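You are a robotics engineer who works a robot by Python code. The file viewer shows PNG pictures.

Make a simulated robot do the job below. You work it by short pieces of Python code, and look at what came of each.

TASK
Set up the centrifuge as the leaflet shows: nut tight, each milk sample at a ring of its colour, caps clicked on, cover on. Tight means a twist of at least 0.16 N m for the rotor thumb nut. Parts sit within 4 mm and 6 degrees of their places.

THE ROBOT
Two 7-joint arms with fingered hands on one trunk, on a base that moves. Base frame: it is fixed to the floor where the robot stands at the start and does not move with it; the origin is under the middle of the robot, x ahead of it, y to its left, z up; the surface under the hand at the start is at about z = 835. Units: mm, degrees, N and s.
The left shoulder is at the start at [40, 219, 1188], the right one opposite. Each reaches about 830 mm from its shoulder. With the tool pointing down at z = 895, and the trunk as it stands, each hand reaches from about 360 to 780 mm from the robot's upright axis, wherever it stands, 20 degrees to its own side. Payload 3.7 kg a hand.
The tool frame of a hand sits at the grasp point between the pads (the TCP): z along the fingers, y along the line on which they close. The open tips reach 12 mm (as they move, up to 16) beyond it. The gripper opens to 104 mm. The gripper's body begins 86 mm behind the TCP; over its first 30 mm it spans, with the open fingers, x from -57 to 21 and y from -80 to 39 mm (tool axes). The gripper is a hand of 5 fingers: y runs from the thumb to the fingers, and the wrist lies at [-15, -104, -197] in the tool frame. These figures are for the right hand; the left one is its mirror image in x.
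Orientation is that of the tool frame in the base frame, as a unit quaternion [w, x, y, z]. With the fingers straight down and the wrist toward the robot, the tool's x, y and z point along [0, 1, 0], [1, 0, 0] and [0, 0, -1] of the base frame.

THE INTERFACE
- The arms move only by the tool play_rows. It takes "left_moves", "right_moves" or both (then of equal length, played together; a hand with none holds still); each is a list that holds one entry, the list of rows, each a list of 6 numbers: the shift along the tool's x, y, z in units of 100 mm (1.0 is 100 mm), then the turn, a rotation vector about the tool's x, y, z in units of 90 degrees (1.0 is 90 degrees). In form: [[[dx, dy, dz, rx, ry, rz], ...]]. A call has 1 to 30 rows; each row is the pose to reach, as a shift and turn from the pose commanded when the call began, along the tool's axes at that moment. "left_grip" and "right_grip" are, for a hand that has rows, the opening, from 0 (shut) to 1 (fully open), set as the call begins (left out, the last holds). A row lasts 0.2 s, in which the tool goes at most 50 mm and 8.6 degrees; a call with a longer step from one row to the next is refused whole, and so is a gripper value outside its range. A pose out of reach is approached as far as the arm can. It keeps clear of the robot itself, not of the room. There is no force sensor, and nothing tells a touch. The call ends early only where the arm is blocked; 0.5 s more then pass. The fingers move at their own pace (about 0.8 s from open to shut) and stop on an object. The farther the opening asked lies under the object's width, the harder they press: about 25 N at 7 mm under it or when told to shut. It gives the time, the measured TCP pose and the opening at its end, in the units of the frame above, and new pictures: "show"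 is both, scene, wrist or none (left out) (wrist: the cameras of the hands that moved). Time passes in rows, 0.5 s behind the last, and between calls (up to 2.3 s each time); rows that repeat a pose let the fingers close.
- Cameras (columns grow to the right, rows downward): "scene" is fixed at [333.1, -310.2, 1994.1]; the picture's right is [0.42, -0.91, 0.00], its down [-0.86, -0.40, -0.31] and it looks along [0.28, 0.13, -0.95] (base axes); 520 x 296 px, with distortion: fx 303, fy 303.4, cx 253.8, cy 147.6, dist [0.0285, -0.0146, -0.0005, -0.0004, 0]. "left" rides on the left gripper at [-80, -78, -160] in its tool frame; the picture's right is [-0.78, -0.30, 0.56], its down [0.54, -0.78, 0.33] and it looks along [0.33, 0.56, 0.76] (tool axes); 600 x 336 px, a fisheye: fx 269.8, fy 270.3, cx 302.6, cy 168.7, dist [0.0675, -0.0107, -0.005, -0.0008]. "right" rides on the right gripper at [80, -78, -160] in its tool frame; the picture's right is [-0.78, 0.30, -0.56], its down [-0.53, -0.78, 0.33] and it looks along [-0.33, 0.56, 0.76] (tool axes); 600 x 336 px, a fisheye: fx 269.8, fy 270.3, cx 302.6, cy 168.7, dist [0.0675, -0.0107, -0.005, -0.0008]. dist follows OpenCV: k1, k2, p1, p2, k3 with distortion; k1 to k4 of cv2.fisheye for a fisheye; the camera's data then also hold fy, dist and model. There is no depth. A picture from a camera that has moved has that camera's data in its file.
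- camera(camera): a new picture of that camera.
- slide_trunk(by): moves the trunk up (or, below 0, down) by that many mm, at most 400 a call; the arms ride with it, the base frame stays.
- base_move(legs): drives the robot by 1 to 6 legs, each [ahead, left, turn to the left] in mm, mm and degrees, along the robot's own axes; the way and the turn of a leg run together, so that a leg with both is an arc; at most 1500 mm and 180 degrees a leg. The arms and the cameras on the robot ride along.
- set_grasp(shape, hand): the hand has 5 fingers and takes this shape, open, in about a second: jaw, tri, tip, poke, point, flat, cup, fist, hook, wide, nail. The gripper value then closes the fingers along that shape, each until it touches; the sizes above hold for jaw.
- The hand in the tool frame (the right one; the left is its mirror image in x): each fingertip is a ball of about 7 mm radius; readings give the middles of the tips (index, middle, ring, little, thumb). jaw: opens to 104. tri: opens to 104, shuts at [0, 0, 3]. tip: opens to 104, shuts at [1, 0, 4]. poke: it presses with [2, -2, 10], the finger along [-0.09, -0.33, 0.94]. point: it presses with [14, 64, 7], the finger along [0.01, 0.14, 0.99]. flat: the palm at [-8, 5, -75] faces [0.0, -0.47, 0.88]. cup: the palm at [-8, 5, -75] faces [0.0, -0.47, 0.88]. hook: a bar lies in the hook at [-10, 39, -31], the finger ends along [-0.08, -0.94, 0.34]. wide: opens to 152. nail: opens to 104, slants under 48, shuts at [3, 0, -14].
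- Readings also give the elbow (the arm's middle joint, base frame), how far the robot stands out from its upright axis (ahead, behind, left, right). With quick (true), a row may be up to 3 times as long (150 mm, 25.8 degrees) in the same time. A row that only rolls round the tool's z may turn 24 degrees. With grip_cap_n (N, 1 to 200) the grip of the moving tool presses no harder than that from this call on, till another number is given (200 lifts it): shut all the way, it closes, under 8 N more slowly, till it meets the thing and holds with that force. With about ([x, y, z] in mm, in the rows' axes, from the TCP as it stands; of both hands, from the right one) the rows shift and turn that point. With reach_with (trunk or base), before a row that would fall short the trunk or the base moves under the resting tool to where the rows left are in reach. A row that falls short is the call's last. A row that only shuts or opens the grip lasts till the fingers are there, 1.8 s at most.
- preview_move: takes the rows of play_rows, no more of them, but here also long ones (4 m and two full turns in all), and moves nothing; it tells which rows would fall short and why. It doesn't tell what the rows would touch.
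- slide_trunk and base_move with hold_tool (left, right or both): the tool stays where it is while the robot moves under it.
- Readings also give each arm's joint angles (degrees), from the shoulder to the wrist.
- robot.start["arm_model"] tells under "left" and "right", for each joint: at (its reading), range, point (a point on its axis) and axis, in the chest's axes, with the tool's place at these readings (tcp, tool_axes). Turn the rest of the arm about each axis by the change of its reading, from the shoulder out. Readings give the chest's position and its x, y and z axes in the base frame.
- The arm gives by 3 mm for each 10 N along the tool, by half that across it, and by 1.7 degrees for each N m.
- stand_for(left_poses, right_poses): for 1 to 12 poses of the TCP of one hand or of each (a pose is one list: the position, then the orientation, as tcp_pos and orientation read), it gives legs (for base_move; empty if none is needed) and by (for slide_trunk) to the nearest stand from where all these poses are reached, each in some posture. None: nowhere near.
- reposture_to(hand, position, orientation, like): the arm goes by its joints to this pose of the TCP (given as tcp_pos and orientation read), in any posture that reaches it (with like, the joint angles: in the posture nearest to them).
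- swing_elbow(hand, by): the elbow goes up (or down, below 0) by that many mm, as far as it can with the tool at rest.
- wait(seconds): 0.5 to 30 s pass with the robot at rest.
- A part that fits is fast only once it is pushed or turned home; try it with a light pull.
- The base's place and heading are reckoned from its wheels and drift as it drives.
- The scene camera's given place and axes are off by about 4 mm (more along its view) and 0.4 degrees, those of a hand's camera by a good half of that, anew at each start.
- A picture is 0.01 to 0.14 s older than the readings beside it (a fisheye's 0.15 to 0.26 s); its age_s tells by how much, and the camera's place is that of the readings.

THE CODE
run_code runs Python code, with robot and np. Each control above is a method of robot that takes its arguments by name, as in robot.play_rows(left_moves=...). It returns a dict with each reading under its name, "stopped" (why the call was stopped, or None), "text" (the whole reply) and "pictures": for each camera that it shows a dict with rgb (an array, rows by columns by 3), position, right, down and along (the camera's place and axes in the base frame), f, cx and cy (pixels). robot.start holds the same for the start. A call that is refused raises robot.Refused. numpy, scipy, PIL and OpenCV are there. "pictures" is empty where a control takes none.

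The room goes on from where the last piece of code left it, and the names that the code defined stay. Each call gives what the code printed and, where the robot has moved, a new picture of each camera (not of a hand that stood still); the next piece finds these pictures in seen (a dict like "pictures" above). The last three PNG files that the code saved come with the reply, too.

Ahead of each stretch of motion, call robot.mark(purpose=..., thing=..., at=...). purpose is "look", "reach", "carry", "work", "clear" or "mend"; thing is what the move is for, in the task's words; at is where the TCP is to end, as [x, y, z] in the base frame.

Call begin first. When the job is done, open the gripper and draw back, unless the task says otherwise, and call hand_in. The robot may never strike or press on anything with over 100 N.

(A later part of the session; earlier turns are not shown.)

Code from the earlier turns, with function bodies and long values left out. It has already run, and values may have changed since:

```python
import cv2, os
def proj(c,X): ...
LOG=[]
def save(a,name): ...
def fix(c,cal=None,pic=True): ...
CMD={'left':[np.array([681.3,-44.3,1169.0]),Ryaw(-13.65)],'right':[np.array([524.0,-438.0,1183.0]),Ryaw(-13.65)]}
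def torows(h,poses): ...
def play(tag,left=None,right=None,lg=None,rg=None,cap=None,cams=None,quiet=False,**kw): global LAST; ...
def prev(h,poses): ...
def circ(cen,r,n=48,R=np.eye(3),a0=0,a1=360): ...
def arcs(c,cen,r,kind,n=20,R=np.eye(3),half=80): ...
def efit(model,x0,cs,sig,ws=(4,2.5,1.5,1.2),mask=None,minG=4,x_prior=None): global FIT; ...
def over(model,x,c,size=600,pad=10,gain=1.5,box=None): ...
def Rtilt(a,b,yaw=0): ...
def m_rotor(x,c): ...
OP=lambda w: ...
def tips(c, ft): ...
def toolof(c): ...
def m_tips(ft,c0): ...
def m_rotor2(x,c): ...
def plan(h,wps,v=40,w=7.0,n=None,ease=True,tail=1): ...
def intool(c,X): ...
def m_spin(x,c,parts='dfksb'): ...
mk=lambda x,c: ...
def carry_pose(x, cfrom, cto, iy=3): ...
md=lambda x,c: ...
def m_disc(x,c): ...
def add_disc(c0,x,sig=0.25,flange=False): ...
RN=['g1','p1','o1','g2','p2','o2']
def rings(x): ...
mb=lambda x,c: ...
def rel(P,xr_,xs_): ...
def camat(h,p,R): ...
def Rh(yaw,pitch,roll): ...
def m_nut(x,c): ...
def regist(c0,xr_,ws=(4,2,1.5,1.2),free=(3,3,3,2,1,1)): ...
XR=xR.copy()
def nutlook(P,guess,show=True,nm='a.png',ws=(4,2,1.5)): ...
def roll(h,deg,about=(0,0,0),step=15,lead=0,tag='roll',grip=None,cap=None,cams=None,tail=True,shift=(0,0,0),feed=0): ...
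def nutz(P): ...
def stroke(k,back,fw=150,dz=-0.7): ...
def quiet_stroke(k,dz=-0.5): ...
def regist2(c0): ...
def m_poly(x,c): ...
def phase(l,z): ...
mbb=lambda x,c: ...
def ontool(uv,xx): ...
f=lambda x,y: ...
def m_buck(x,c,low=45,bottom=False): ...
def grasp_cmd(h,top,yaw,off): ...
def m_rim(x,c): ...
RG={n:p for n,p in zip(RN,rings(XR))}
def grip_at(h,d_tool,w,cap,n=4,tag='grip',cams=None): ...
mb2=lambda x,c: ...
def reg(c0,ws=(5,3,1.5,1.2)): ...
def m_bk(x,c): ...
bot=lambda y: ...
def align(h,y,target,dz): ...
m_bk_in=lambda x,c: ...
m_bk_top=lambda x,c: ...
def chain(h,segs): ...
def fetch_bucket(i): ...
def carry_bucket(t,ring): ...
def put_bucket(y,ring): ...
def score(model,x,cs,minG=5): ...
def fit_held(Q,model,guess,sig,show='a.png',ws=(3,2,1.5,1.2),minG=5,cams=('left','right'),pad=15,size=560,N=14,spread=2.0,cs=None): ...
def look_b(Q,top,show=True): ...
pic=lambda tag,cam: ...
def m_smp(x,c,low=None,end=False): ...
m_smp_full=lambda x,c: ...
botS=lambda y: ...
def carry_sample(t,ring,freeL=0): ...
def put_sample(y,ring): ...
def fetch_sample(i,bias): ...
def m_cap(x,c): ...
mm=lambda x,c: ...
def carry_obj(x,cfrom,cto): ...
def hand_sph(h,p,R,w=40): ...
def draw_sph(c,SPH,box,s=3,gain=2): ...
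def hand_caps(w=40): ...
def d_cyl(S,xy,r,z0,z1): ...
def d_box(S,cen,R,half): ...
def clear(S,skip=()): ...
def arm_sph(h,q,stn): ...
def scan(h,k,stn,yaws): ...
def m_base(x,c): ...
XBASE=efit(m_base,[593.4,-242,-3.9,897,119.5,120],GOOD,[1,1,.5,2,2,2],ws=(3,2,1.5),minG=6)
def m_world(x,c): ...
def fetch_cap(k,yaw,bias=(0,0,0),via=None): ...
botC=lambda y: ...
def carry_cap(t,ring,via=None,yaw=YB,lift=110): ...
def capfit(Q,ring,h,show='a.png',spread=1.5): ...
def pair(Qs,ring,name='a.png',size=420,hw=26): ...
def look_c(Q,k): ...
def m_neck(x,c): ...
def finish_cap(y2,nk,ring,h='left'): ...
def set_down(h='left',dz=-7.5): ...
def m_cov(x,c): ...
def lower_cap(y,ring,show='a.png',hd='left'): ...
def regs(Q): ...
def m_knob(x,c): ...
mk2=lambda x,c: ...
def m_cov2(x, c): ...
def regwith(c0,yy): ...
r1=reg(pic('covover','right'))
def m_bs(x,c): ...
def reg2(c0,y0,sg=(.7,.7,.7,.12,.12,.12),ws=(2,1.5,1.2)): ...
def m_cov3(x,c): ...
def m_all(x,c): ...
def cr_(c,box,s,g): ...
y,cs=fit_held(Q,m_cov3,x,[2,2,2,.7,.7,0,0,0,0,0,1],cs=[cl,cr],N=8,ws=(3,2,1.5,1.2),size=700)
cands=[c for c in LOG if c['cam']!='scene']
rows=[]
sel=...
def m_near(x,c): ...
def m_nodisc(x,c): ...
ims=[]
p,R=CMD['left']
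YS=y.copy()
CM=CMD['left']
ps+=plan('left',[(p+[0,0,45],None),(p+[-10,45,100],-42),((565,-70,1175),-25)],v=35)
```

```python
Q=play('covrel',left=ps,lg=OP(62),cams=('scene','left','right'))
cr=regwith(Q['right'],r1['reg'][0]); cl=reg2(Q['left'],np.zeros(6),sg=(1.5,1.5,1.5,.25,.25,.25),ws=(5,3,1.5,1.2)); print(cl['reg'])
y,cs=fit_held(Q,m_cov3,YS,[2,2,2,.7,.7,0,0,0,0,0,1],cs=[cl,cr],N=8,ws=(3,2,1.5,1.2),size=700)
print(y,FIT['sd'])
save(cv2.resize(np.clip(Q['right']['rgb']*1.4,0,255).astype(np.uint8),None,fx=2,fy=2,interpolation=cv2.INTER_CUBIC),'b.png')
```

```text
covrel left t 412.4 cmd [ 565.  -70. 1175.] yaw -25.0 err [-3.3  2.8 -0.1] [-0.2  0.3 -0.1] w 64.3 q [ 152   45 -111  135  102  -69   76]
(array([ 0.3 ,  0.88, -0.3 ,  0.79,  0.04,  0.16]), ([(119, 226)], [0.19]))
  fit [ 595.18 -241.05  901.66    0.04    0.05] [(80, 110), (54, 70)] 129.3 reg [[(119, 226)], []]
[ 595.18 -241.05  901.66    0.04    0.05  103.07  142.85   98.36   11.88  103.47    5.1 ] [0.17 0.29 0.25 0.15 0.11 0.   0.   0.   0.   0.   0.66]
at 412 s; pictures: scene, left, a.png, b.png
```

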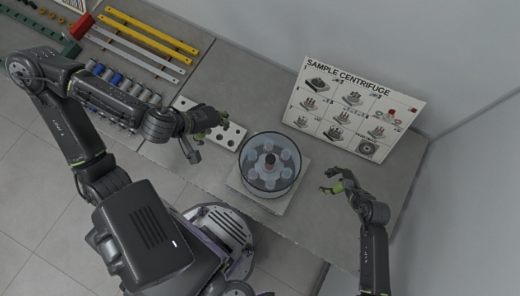

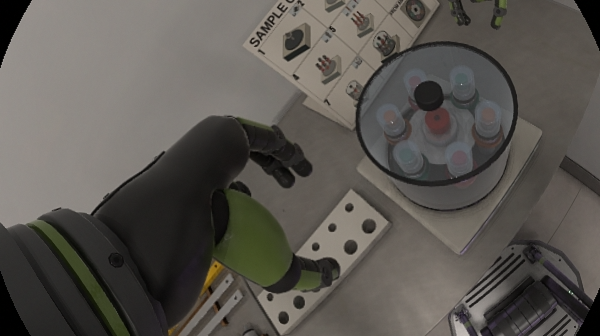

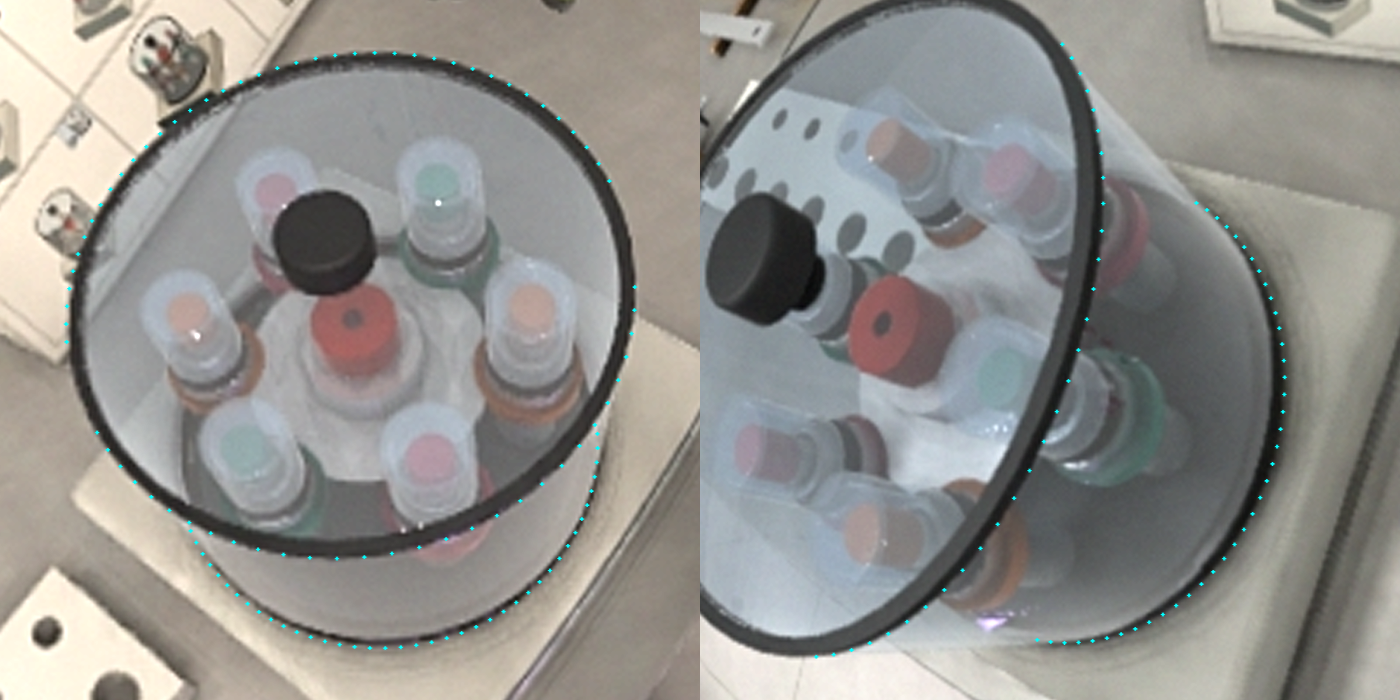

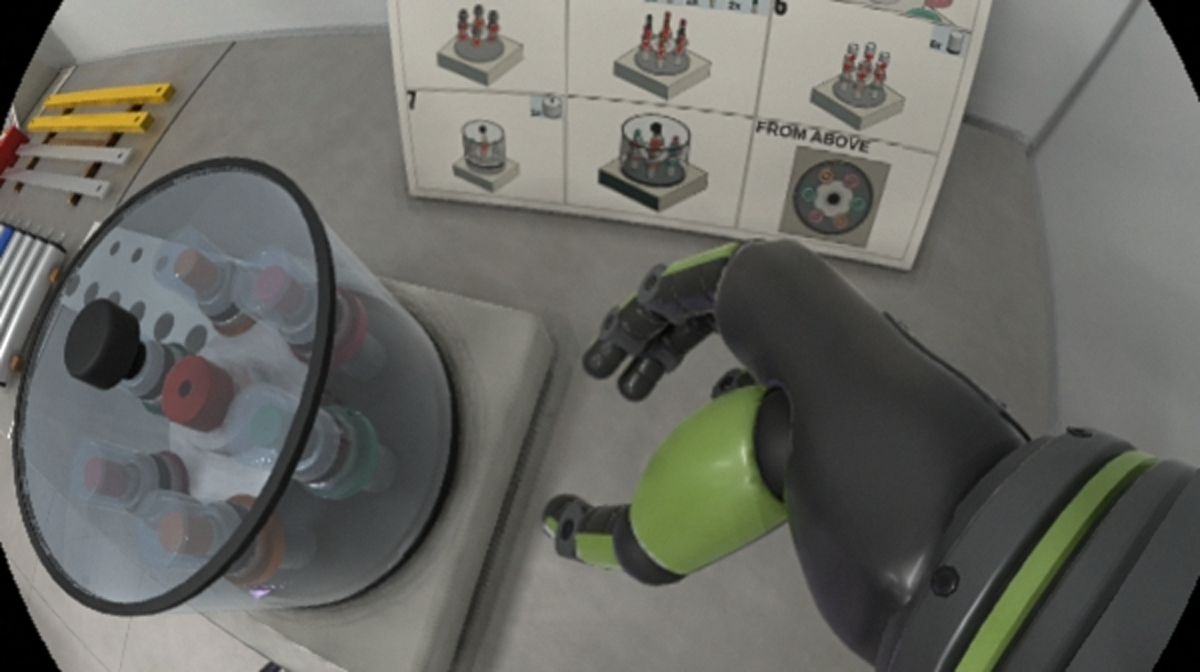

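```python
p,R=CMD['right']; q=p+[-50,-70,80]
robot.mark(purpose='clear',thing='centrifuge',at=[float(v) for v in q.round()])
ps=plan('right',[(q,None)],v=35)
t=robot.preview_move(right_moves=[torows('right',ps)])['text']; print(t)
if t.startswith('every row'):
    Q=play('final',right=ps,rg=OP(64),cams=('scene','left','right'))
    save(cv2.resize(np.clip(Q['scene']['rgb']*1.3,0,255).astype(np.uint8),None,fx=2.6,fy=2.6,interpolation=cv2.INTER_CUBIC),'a.png')
    s0=[c for c in LOG if c['cam']=='scene'][0]
    save(cv2.resize(np.clip(s0['rgb']*1.3,0,255).astype(np.uint8),None,fx=2.6,fy=2.6,interpolation=cv2.INTER_CUBIC),'b.png')
```

```text
every row is in reach
right fingertips at the last pose, as now bent (base frame): [[600.0, -495.0, 1078.0], [597.0, -509.0, 1067.0], [568.0, -555.0, 1113.0], [566.0, -567.0, 1113.0], [540.0, -498.0, 1088.0]]
final right t 414.7 cmd [ 574.7 -504.8 1082. ] yaw -3.9 err [-3.9  2.6  0.9] [-0.1  0.1 -0. ] w 62.6 q [  89   79  -77   98  -64   70 -155]
at 415 s; pictures: scene, right, a.png, b.png
```

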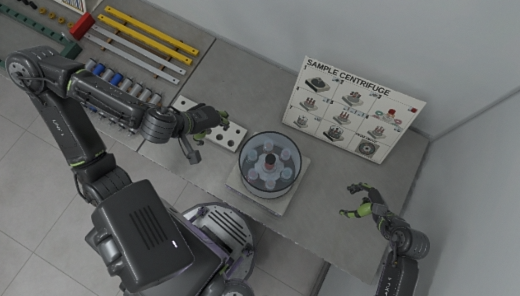

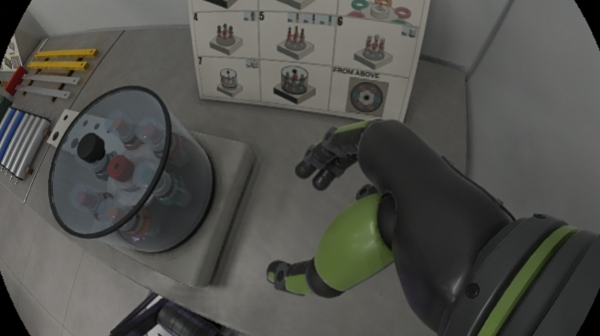

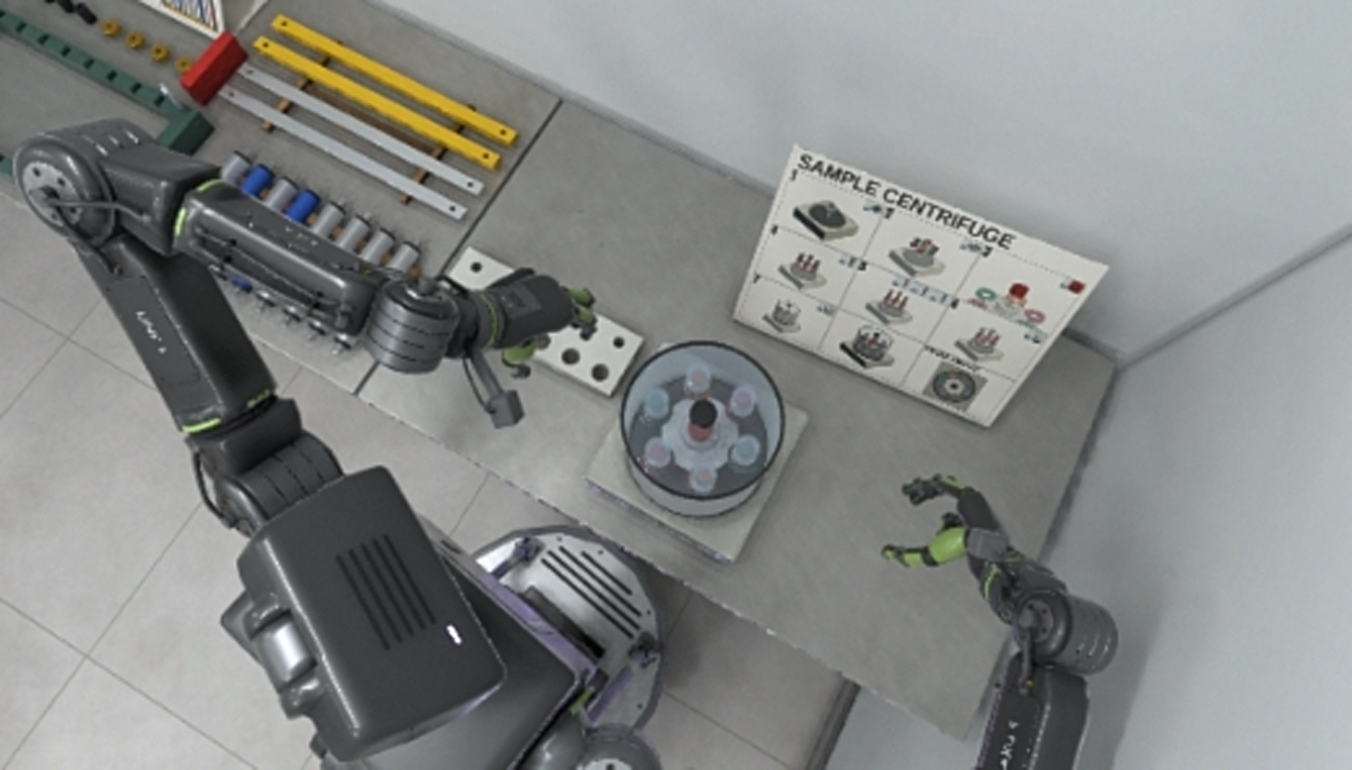

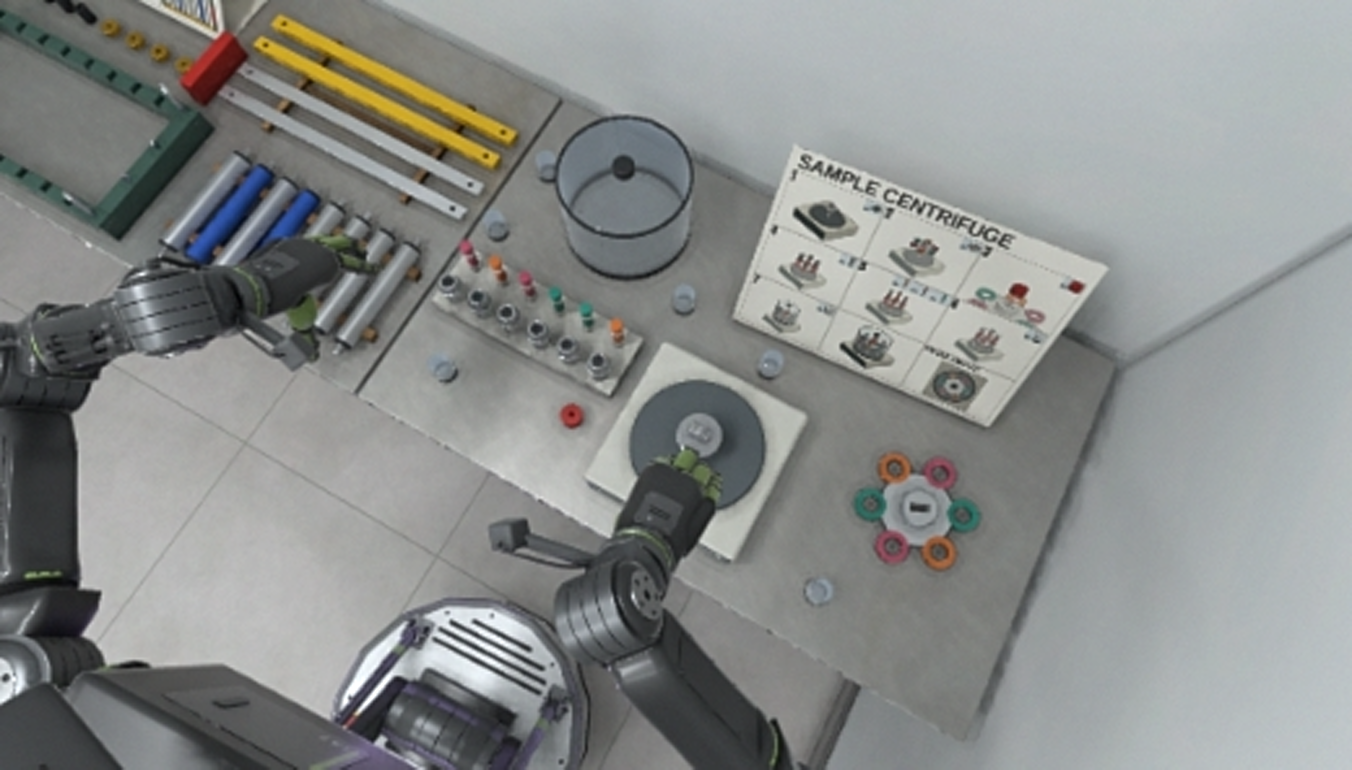

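Request:
hand_in()

```text
Handed in.
```

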